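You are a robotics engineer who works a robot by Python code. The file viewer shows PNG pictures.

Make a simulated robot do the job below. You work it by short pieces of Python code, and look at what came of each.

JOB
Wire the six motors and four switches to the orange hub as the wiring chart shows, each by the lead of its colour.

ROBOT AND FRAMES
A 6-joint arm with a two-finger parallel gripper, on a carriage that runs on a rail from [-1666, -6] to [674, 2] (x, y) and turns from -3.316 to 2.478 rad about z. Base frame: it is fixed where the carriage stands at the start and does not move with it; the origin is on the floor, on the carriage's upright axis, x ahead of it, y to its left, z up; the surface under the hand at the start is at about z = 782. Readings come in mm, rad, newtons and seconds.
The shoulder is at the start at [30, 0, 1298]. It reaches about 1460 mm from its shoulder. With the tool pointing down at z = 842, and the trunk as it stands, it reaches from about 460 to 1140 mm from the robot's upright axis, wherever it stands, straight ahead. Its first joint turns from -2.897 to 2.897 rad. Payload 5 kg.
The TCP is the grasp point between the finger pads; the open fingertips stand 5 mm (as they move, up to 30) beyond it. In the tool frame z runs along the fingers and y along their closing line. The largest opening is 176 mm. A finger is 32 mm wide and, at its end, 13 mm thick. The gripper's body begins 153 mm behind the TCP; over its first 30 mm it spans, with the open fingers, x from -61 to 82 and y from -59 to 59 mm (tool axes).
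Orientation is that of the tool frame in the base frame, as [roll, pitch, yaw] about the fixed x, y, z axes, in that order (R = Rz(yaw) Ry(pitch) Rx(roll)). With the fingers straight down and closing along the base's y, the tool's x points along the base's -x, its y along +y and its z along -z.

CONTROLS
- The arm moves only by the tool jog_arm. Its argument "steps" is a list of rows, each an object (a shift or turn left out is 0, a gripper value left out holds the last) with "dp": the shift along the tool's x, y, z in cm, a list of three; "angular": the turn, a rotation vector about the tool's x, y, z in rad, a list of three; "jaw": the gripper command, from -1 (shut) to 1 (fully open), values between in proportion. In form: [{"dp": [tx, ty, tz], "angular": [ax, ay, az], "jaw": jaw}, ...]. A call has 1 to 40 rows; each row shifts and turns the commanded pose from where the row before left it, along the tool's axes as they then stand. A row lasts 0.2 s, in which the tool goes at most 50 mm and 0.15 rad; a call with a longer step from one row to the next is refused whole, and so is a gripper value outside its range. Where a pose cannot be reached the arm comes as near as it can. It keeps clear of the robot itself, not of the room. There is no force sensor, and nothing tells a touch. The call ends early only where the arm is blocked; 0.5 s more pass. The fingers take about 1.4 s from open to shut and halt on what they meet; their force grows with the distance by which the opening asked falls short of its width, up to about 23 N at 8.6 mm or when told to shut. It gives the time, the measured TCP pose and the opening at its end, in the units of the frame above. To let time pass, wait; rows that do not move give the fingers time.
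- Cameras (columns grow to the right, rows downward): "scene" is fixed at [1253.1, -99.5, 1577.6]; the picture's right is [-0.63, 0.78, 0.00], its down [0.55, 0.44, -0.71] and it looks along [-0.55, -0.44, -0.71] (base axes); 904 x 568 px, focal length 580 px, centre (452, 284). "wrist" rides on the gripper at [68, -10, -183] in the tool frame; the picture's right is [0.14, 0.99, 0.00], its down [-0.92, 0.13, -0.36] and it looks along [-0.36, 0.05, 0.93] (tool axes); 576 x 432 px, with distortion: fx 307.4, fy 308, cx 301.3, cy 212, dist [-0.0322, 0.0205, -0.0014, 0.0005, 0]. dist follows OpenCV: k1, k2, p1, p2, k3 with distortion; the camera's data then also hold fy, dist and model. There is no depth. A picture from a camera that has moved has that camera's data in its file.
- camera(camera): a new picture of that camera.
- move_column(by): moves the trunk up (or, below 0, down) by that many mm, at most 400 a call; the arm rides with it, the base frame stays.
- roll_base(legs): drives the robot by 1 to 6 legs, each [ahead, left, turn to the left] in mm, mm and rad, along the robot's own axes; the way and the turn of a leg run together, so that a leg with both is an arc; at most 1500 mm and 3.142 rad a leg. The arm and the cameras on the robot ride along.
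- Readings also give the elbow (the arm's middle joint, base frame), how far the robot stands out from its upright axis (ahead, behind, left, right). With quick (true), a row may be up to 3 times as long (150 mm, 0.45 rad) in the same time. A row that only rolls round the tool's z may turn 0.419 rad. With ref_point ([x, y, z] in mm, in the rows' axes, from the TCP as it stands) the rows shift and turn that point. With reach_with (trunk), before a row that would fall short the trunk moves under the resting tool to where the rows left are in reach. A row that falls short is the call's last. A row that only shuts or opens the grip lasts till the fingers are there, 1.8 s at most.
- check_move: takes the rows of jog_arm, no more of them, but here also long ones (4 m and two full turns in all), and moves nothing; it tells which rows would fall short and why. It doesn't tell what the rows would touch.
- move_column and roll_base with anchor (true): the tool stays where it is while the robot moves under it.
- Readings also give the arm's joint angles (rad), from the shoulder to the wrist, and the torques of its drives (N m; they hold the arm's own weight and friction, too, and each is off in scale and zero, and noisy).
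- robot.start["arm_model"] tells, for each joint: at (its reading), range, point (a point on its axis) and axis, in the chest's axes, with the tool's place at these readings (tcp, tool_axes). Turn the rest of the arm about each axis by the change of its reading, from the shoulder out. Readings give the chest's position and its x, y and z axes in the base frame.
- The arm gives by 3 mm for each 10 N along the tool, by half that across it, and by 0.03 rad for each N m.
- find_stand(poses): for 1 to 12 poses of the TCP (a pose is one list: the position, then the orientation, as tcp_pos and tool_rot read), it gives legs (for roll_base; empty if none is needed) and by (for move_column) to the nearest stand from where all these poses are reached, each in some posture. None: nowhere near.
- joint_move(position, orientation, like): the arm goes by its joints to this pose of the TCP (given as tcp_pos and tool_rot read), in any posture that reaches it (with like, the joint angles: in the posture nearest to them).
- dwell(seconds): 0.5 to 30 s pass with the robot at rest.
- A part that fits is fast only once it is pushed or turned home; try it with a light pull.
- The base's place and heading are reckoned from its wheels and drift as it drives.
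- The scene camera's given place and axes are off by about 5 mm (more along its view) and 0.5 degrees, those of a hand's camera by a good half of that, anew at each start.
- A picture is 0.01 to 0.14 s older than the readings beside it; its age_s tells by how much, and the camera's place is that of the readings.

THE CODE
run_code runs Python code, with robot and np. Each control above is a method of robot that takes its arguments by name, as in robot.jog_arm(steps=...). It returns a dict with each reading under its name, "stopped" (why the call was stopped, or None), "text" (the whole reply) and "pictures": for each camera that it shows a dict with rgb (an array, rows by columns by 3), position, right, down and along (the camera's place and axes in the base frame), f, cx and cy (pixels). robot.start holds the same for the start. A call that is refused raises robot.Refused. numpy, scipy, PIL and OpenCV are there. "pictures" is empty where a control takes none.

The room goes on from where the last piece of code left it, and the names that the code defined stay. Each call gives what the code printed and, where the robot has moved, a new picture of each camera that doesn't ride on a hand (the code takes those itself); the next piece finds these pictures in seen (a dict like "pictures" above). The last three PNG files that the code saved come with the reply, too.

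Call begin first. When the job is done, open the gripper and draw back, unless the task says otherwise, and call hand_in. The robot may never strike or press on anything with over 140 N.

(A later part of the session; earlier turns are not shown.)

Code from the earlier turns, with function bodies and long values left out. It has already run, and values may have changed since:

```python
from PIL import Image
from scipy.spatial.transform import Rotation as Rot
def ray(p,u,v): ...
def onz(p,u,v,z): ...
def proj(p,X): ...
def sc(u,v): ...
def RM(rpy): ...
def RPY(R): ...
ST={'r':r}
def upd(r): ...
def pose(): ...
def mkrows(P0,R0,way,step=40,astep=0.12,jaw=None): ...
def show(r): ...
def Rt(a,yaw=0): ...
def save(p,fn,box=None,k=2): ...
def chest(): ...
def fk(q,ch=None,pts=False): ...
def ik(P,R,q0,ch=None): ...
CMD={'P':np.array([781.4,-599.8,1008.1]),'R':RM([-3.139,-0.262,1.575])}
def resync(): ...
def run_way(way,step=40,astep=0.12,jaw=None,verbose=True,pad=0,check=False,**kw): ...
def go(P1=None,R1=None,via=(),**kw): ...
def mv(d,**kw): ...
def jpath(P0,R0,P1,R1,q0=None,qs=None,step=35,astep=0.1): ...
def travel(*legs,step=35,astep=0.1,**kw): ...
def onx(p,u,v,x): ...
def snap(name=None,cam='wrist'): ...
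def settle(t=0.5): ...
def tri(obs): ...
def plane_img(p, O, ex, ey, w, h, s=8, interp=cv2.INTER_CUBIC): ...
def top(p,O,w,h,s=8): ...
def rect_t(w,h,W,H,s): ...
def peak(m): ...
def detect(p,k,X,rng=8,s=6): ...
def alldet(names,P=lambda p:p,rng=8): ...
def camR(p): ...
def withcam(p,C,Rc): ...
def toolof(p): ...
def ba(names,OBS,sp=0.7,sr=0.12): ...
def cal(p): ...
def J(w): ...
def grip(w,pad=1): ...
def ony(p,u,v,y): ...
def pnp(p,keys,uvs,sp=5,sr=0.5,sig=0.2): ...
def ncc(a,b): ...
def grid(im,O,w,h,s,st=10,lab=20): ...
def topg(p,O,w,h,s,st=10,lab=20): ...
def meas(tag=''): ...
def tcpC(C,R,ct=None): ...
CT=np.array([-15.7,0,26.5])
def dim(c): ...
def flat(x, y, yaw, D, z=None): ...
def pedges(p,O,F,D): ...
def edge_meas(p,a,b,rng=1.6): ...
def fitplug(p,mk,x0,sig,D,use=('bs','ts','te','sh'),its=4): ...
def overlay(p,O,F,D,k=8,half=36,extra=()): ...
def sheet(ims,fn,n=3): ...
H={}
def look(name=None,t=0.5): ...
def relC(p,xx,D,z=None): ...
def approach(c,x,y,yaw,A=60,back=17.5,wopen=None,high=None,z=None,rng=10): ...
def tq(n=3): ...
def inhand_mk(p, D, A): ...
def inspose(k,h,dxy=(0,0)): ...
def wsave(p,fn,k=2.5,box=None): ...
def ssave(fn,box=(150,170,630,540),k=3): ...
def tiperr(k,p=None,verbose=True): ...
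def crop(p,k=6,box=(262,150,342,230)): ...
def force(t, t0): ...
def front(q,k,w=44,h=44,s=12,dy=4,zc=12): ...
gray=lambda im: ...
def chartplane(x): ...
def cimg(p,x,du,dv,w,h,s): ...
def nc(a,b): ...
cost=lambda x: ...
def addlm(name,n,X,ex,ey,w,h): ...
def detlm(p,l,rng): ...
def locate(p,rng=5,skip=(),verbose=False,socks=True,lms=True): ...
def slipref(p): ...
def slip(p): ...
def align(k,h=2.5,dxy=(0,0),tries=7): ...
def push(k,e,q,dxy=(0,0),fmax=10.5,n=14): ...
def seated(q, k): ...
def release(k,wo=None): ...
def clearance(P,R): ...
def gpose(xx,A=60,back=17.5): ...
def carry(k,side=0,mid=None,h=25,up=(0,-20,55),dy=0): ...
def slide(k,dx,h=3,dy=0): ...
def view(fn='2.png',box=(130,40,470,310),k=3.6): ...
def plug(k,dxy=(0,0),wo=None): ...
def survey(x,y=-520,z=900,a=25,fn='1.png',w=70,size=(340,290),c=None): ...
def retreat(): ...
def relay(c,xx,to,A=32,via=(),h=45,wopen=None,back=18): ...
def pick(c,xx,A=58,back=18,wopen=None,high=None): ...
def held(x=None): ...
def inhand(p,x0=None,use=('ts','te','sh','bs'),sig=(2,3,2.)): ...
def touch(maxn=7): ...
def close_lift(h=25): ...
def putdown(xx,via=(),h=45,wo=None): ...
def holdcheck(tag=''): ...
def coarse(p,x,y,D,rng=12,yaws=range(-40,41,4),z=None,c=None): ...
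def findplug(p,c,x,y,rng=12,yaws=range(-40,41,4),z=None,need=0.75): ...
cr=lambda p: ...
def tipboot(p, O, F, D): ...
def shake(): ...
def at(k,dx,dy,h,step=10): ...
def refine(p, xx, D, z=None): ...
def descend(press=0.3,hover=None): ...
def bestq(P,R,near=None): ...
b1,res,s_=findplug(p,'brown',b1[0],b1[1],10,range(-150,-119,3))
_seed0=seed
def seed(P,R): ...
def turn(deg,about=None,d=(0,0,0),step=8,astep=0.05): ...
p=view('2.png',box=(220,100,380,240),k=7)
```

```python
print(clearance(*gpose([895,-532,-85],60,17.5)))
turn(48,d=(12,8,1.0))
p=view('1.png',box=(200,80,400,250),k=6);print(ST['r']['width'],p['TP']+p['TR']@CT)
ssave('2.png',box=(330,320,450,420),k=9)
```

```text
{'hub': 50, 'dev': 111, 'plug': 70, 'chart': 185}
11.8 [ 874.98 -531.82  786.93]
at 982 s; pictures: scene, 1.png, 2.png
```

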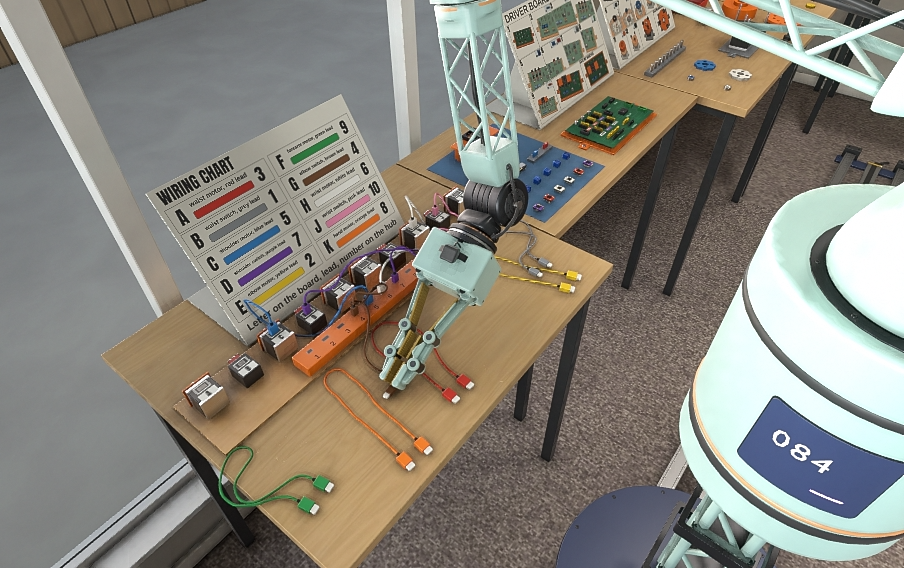

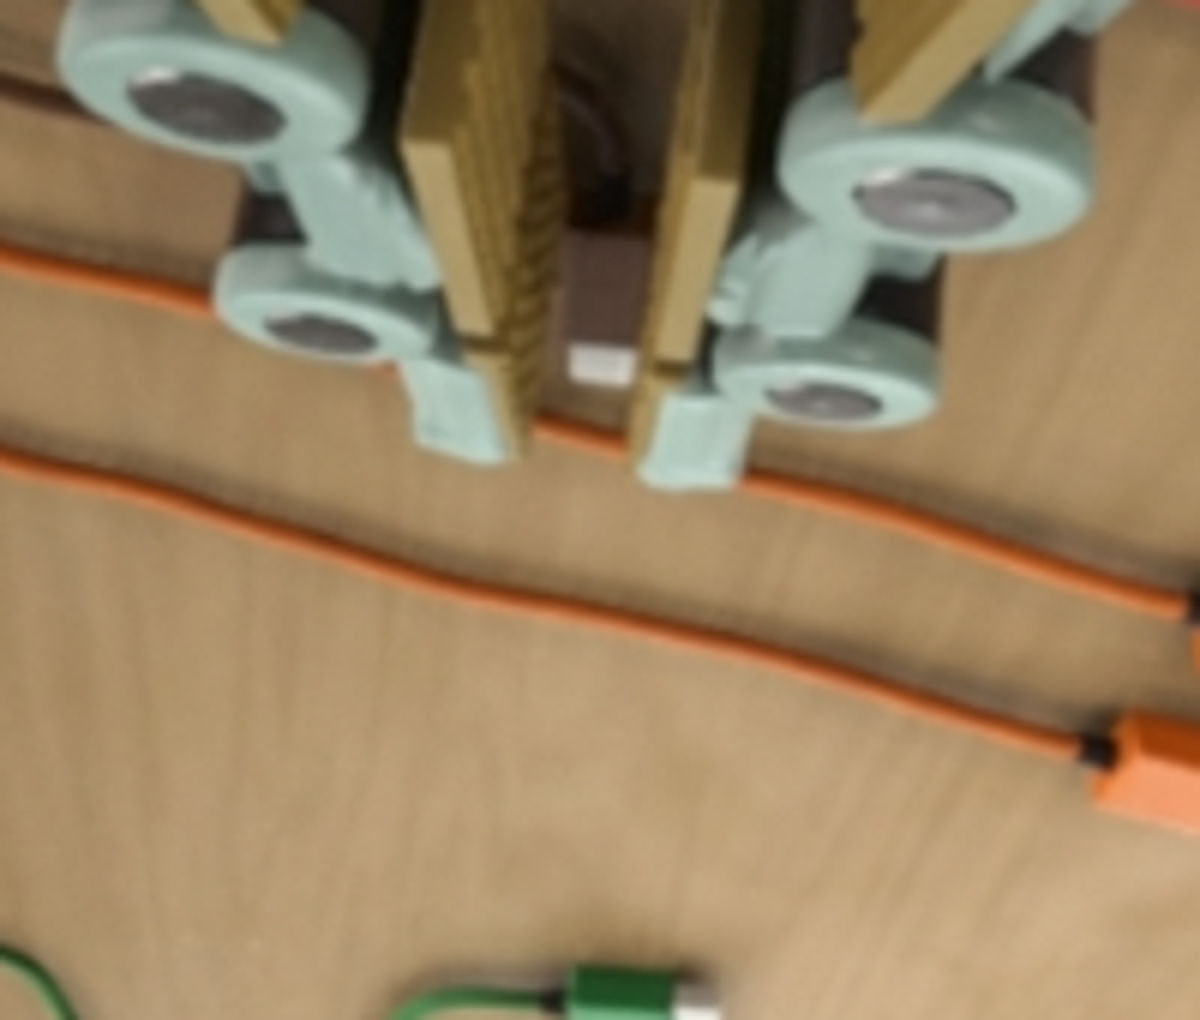

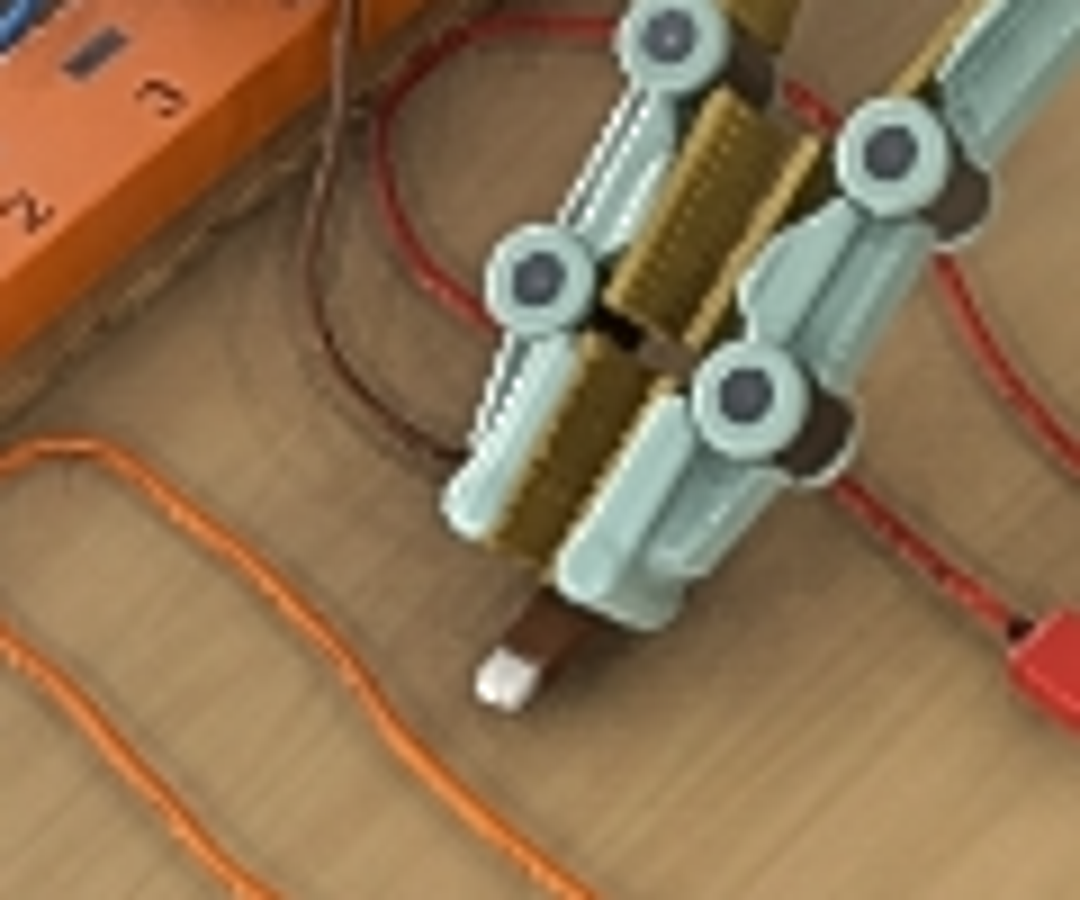

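```python
H['tfree']=tq(3)
mv([0,0,-1.2],verbose=False);print(grip(15.5,3))
p=view('1.png',box=(200,80,400,250),k=6);C=p['TP']+p['TR']@CT;print(C)
xx,res=fitplug(p,lambda x:flat(*x,H['D']),np.r_[C[:2]+17.5*np.array([np.sin(np.radians(85)),np.cos(np.radians(85))]),-85],np.array([3,3,5]),H['D']);print(xx,relC(p,xx,H['D']))
Image.fromarray(overlay(p,*flat(*xx,H['D']),H['D'],k=8,half=50)).save('2.png')
```

```text
15.6
[ 875.25 -532.24  785.99]
[ 890.46 -531.42  -93.36] (array([  1.71, -15.13,   3.99]), np.float64(7.608280740024591))
at 985 s; pictures: scene, 1.png, 2.png
```

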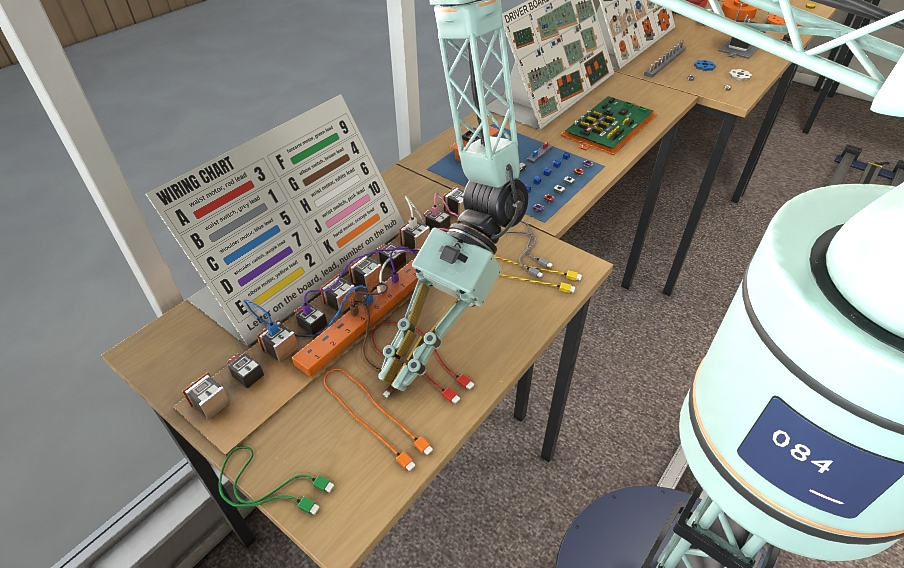

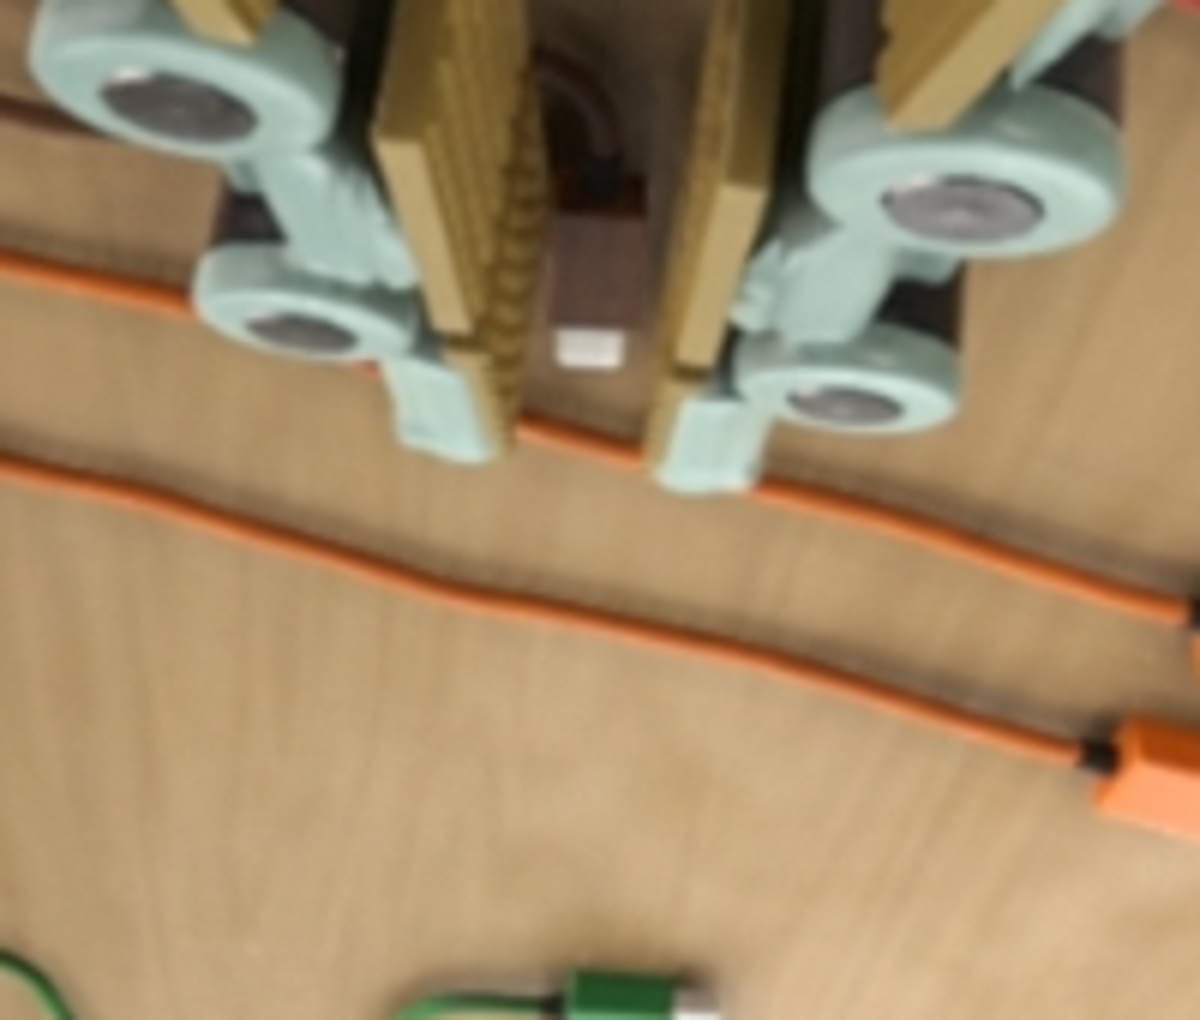

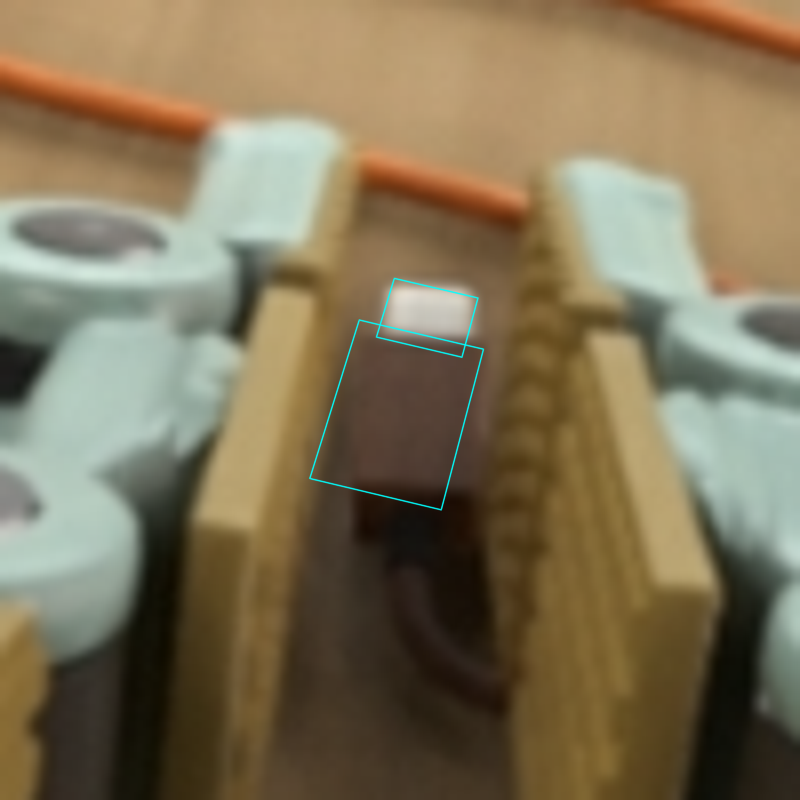

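```python
u=np.array([np.sin(np.radians(85)),np.cos(np.radians(85)),0])
mv(-2.3*u+[0,0,-3.2],step=3,verbose=False)
p=look();print(p['TP']+p['TR']@CT)
touch()
p=view('1.png',box=(200,80,400,250),k=6);print(p['TP']+p['TR']@CT)
x,res,im=inhand(p,[0,17.5,0],sig=(1,3,1));print(x);Image.fromarray(im).save('2.png')
```

```text
[ 873.3  -533.78  783.71]
  touch after 4 F [-0.1  0.5  3.1]
[ 873.6  -533.72  782.13]
[-0.29 16.31 -4.67]
at 993 s; pictures: scene, 1.png, 2.png
```

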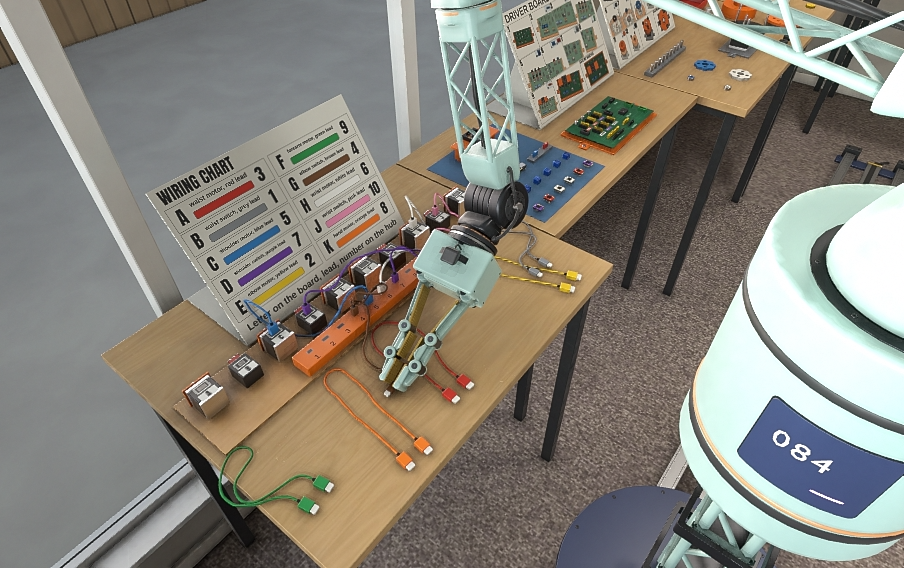

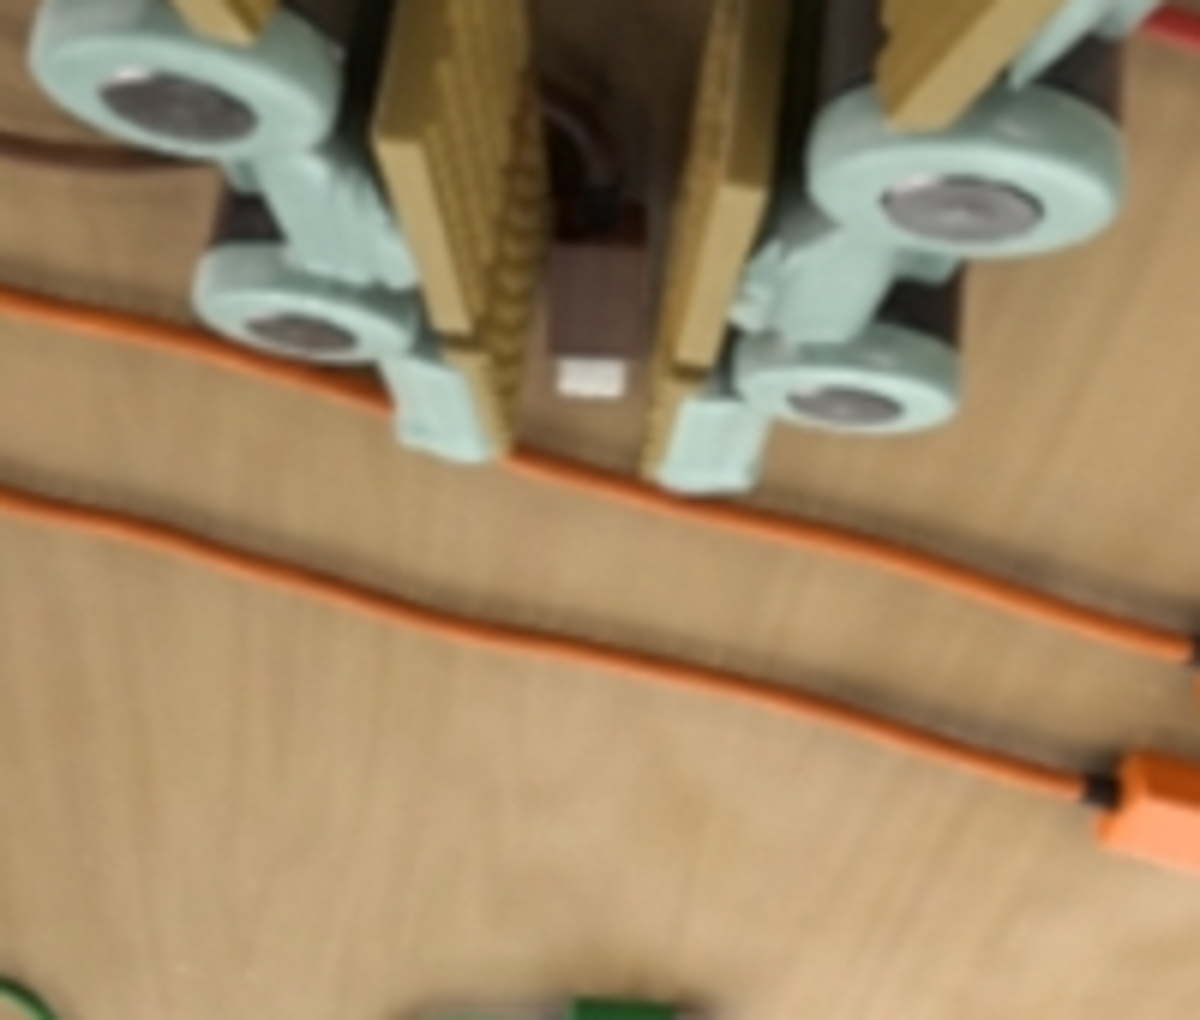

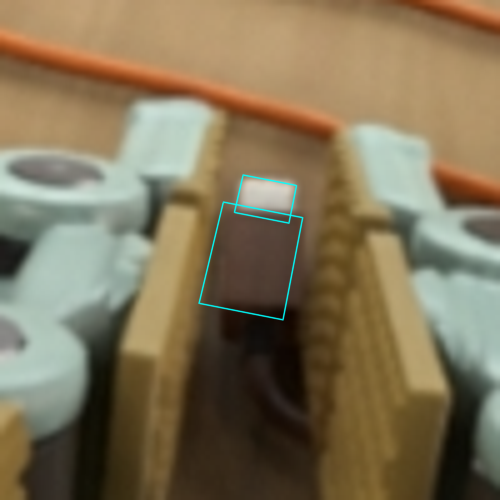

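```python
H['xd']=np.array([0,16.6,0]);H['ims']=[]
close_lift(20);holdcheck();shake();p=holdcheck('shaken')
x,res,im=inhand(p);print(x);H['ih']=x
sheet(H['ims']+[im],'1.png',2)
```

```text
shut w 11.7 [ 0.14 15.59  0.08]
  lifted w 11.7 [ 0.13 15.6   0.05] [-0.17, -0.1, 0.14, -0.13, 0.74, 0.19, -0.49, 0.0, -0.01]
  hold  w 11.7 u 15.66
  hold shaken w 11.7 u 15.67
[ 0.11 15.6   0.1 ]
at 1001 s; pictures: scene, 1.png
```

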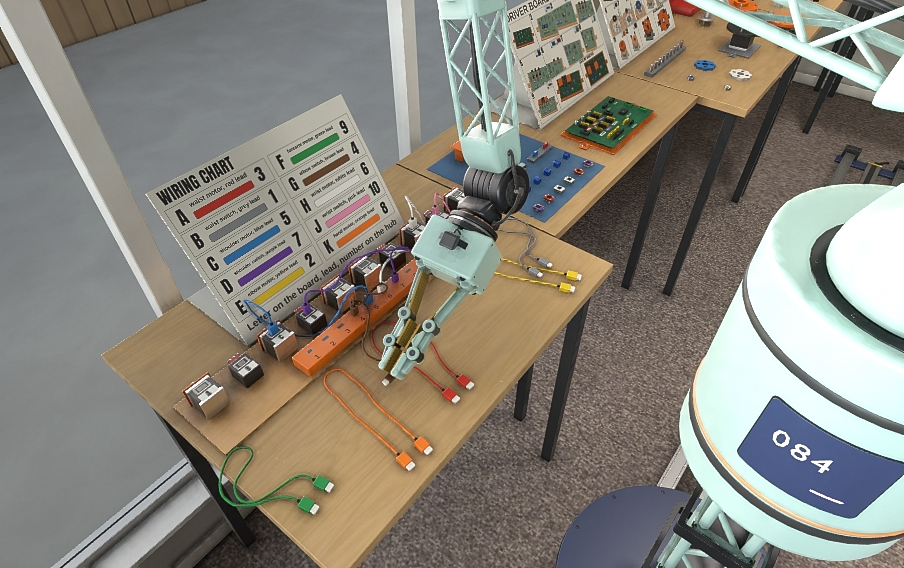

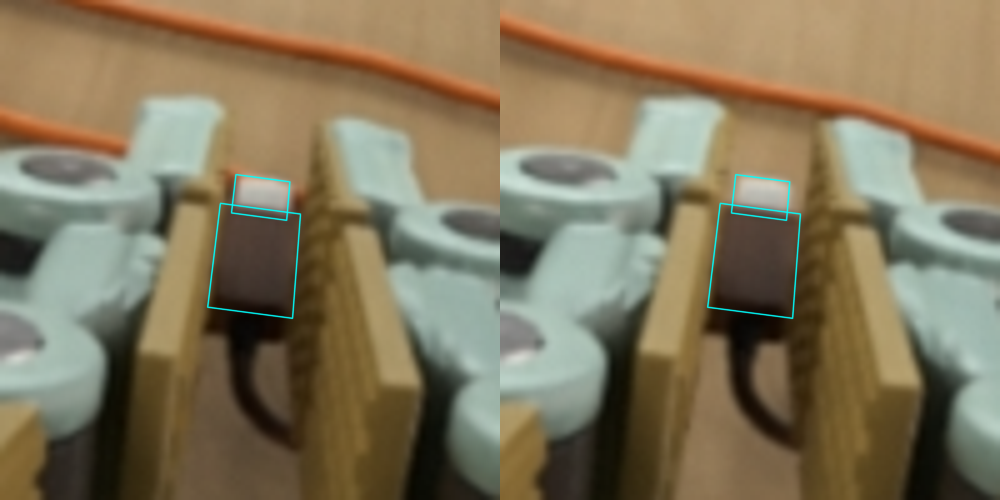

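```python
travel(([850,-560,890],Rt(42,-55)),([790,-600,945],Rt(20,-15)),([720,-630,960],Rt(5,0)),step=22,astep=0.08,verbose=False)
holdcheck()
P,R=inspose('G',55,(0,0));print(clearance(*inspose('G',-8)))
travel((P+[0,15,25],R),step=22,astep=0.08,verbose=False);go(P,R,step=12,verbose=False)
holdcheck();view('1.png');ssave('2.png',box=(300,170,500,340),k=6)
```

```text
hold  w 11.7 u 15.73
{'hub': 45, 'dev': 35, 'plug': 22, 'chart': 98}
  hold  w 11.7 u 15.69
at 1011 s; pictures: scene, 1.png, 2.png
```

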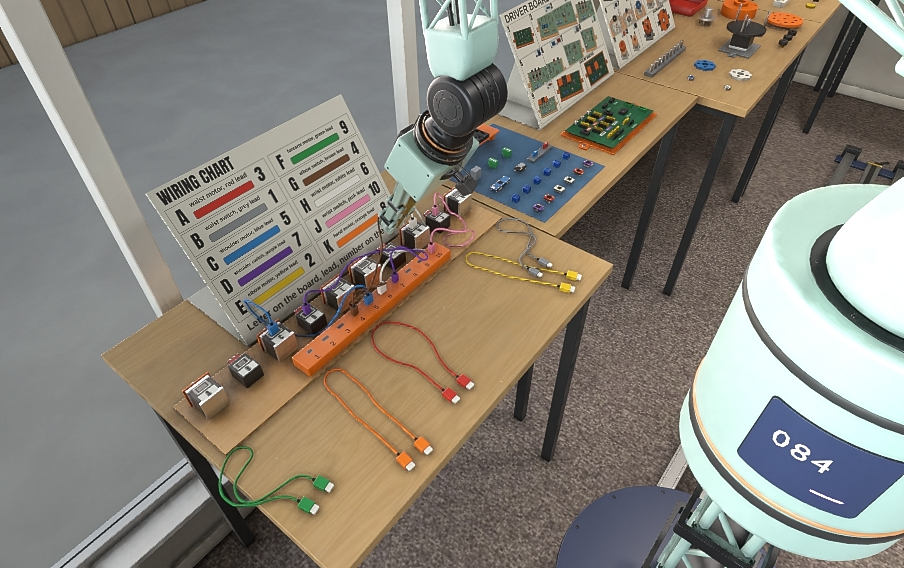

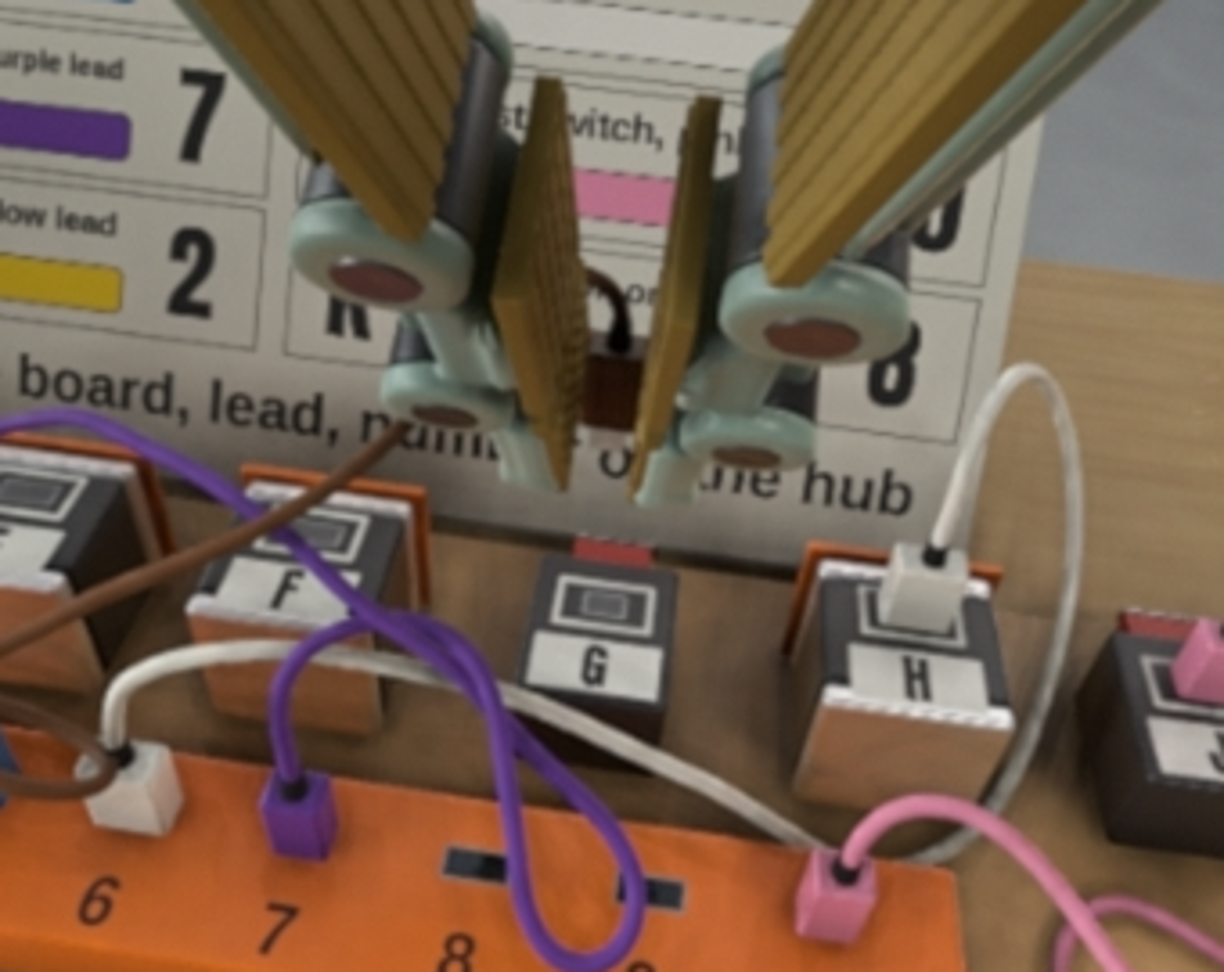

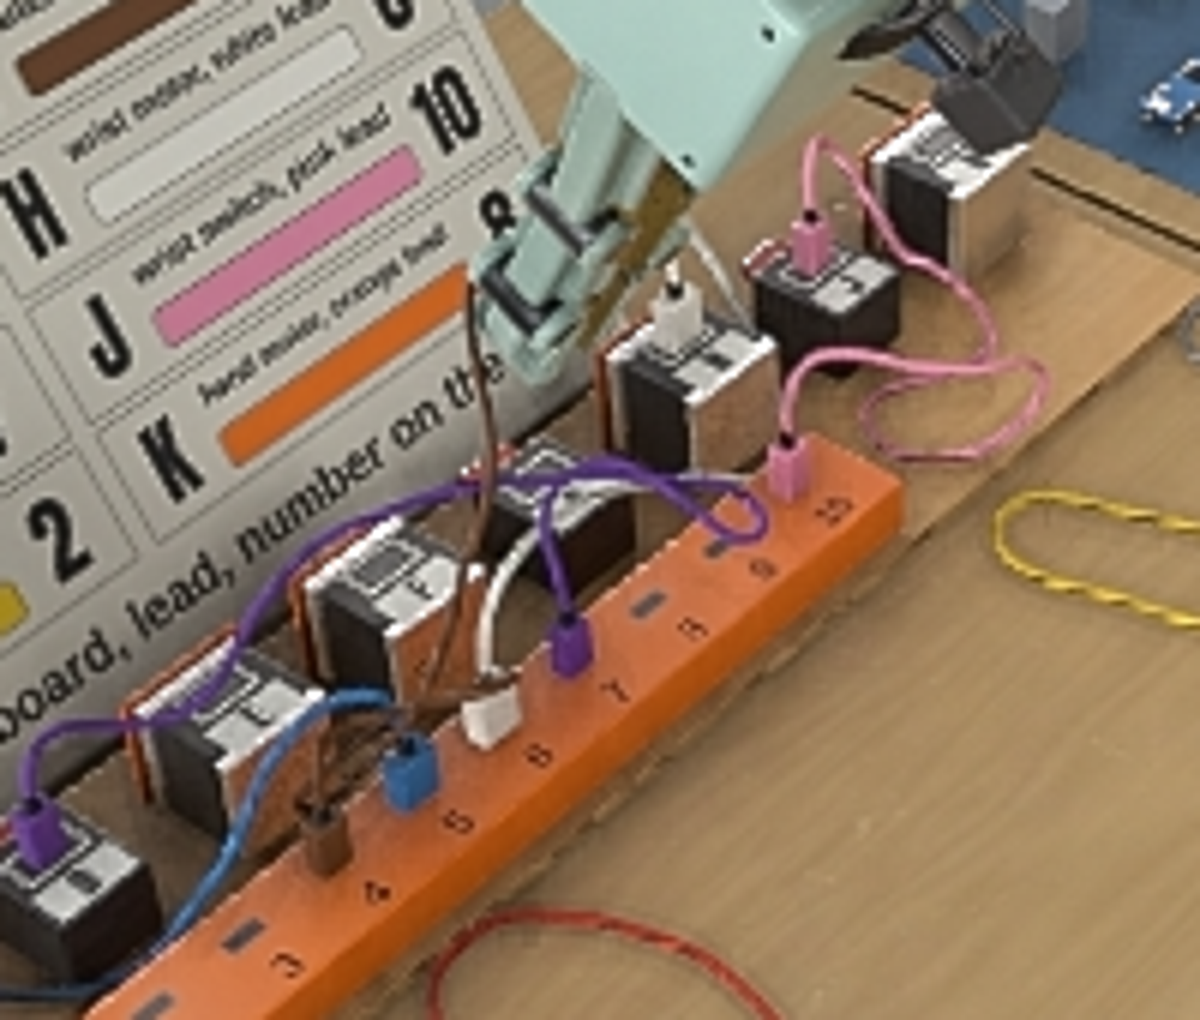

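```python
at('G',0,0,10);tiperr('G');view('1.png');ssave('2.png',box=(300,170,500,340),k=6)
```

```text
tip-socket [ 3.57 -0.22  9.37] rot [ 0.1  -0.37  0.18] n 15 rms 0.08 tq [-5.32, -41.12, 2.58, 2.74, -0.02, -0.9, 0.16]
at 1013 s; pictures: scene, 1.png, 2.png
```

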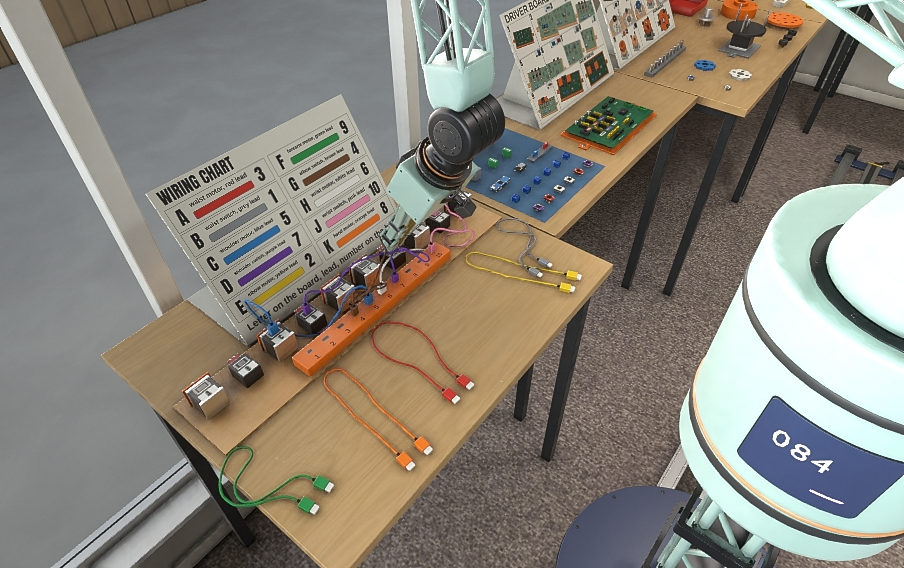

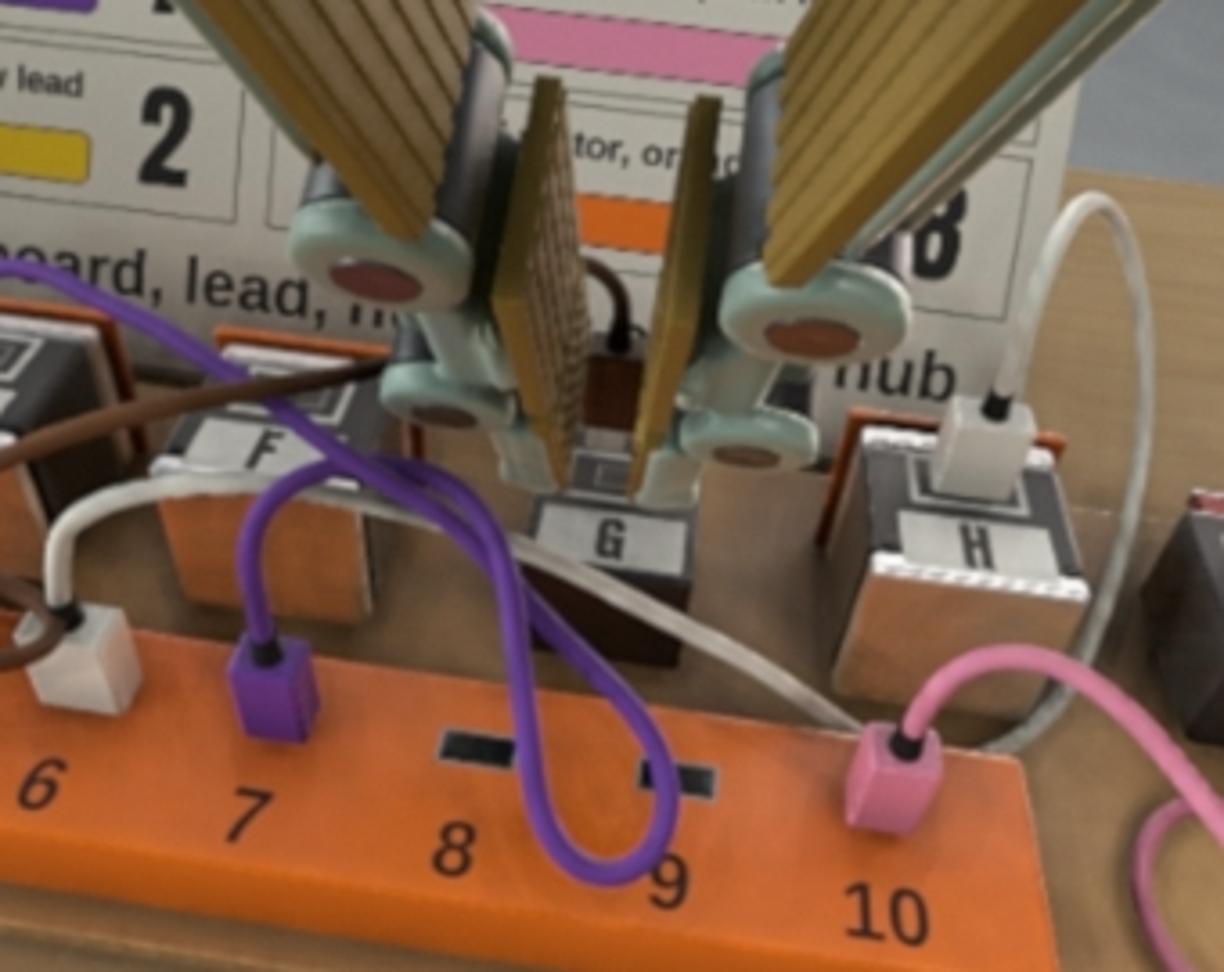

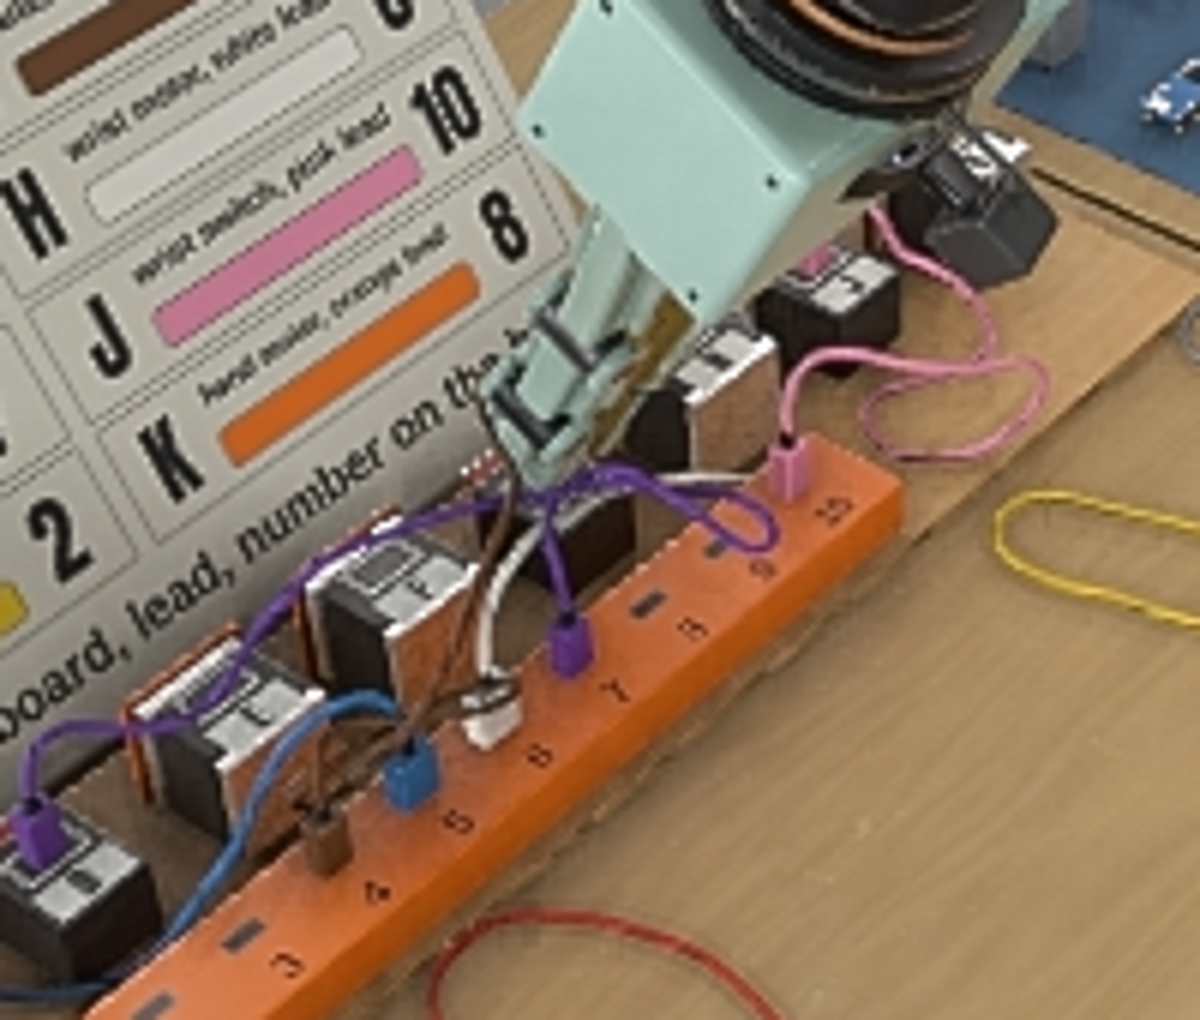

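```python
st=plug('G');print(st)
view('2.png')
```

```text
aligned after 1 [-0.31 -0.04  2.16] rot [ 0.17  0.14 -0.23] n 13 rms 0.06
  cmd 0.7 tip [-0.27 -0.05  0.37] slip 0.0 (0.99) depth 0.4 F [-0.4 -1.4  0.1] n 12
  cmd -0.8 tip [-0.25 -0.05 -0.12] slip -0.0 (0.99) depth -0.1 F [-0.1  0.1  3.9] n 13
  cmd -2.3 tip [-0.24 -0.07 -0.88] slip 0.0 (0.99) depth -0.9 F [0.  0.1 5. ] n 12
  cmd -3.8 tip [-0.27 -0.05 -1.65] slip -0.0 (0.99) depth -1.7 F [ 2.2 -3.   2.4] n 12
  cmd -5.3 tip [-0.38 -0.02 -2.02] slip -0.0 (0.99) depth -2.0 F [ 2.3 -1.8  5.5] n 12
  cmd -6.8 tip [-0.54 -0.02 -2.71] slip -0.0 (0.98) depth -2.7 F [ 2.4 -2.6  4.2] n 11
  cmd -8.3 tip [-0.55  0.13 -5.58] slip -0.0 (0.98) depth -5.6 F [ 2.  -4.4  1.5] n 11
  cmd -9.8 tip [-0.52  0.17 -6.24] slip -0.0 (0.98) depth -6.3 F [ 0.6 -4.7  2.3] n 11
  cmd -11.3 tip [-0.44  0.18 -7.15] slip 0.0 (0.98) depth -7.1 F [ 0.6 -4.6  5.5] n 11
  cmd -12.8 tip [-0.41  0.18 -7.17] slip 0.0 (0.98) depth -7.2 F [ 2.3 -4.   7.6] n 11
  cmd -14.3 tip [-0.42  0.18 -7.17] slip 0.0 (0.99) depth -7.1 F [ 1.2 -4.8  9.6] n 12
  -> home
  released; seat [-1.29, 19, 0.42, 8]
  seat [-1.16, 22, 0.46, 7]
home
at 1037 s; pictures: scene, 1.png, 2.png
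```

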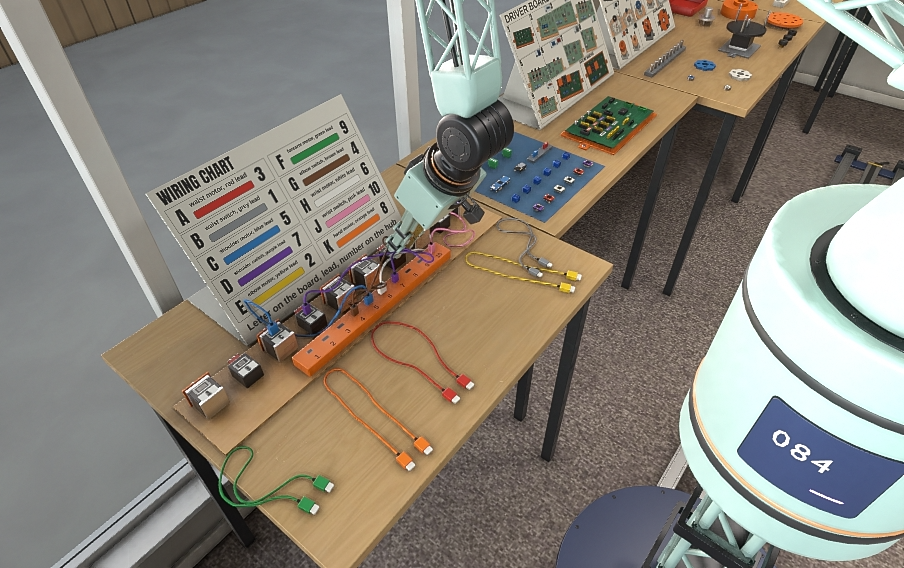

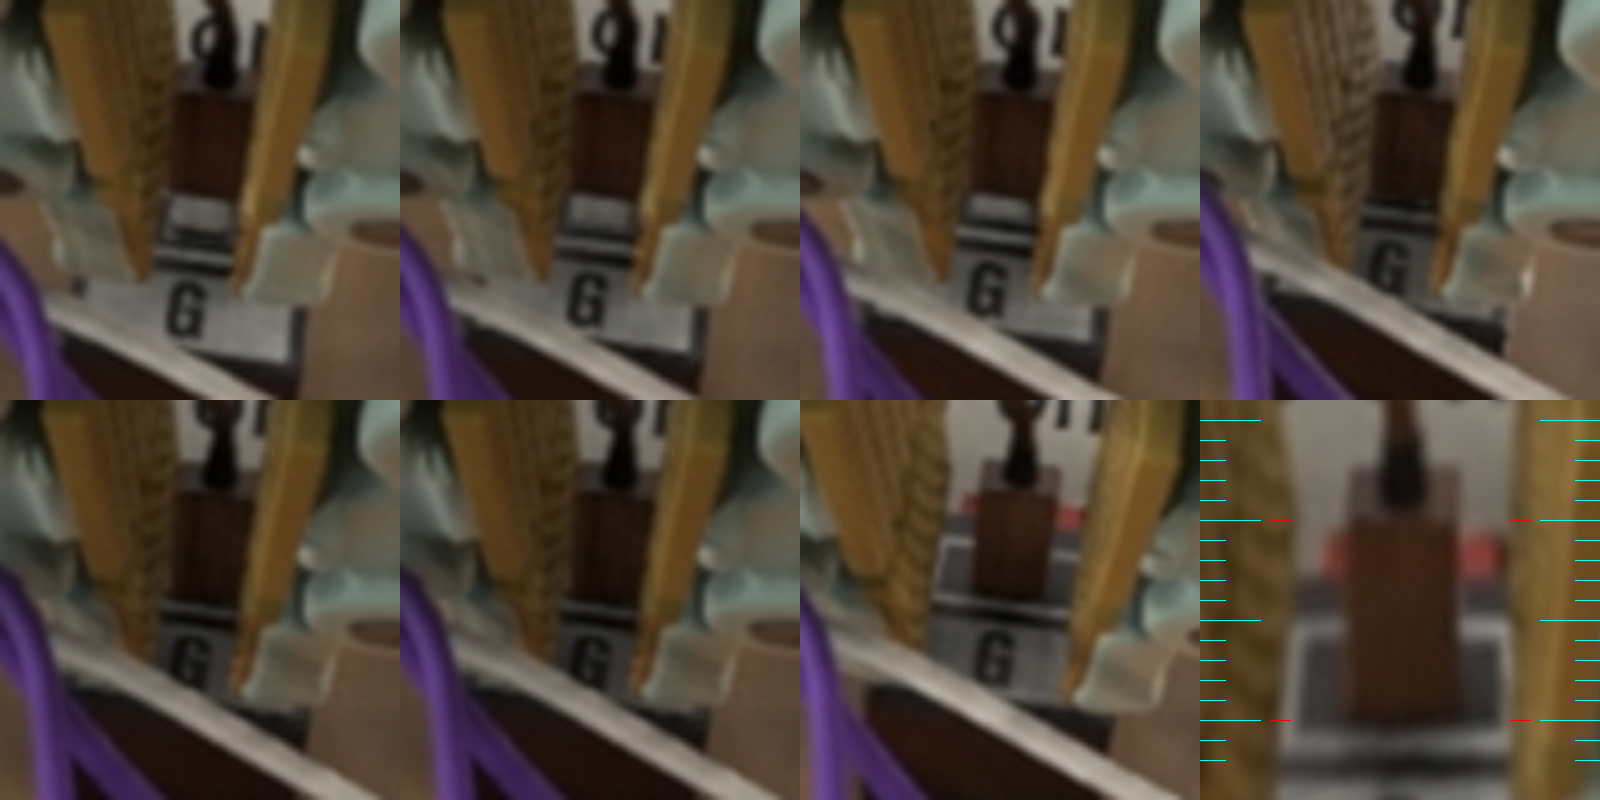

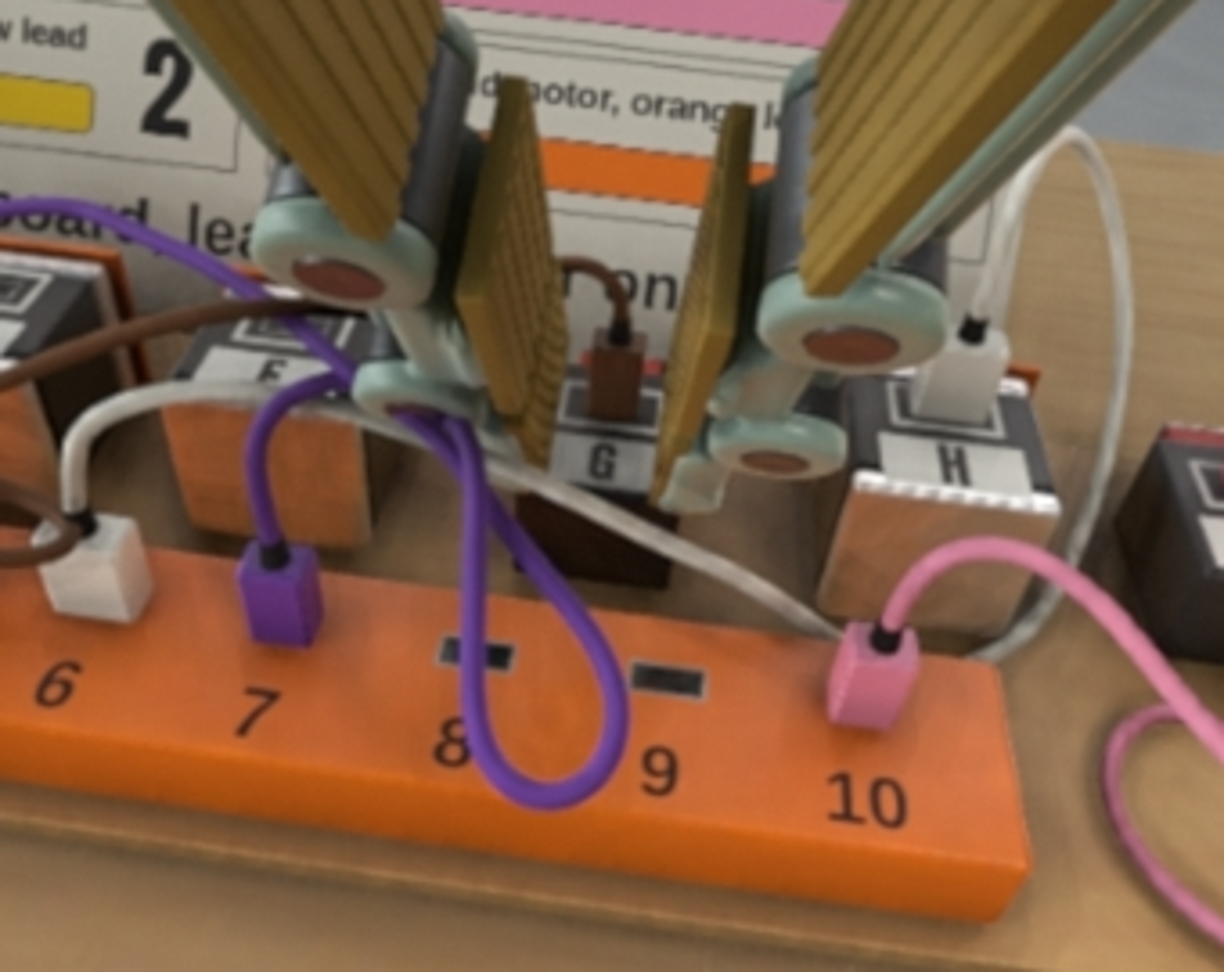

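```python
mv([0,6,30],step=10,verbose=False);mv([0,20,50],step=20,verbose=False)
view('3.png')
p=survey(830,y=-500,z=900,a=25,w=176,c=[830,-520,789],size=(300,290))
r1=findplug(p,'red',833,-442)[0];r2=findplug(p,'red',797,-440)[0];o1=findplug(p,'orange',930,-418)[0];o2=findplug(p,'orange',966,-422)[0]
print(r1,r2,o1,o2)
for xx in(r1,r2,o1,o2): print([clearance(*gpose(xx,A_,17.5)) for A_ in(58,60)])
ssave('2.png')
```

```text
[ 832.92 -441.5    -3.34] [ 796.97 -439.75   -3.19] [ 930.21 -417.92   -8.02] [ 965.94 -421.85   -7.79]
[{'hub': 33, 'dev': 53, 'plug': 27, 'chart': 54}, {'hub': 26, 'dev': 45, 'plug': 20, 'chart': 43}]
[{'hub': 33, 'dev': 53, 'plug': 27, 'chart': 56}, {'hub': 27, 'dev': 44, 'plug': 19, 'chart': 45}]
[{'hub': 45, 'dev': 62, 'plug': 47, 'chart': 77}, {'hub': 38, 'dev': 53, 'plug': 39, 'chart': 66}]
[{'hub': 45, 'dev': 62, 'plug': 54, 'chart': 73}, {'hub': 38, 'dev': 53, 'plug': 45, 'chart': 62}]
at 1045 s; pictures: scene, 3.png, 1.png, 2.png
```

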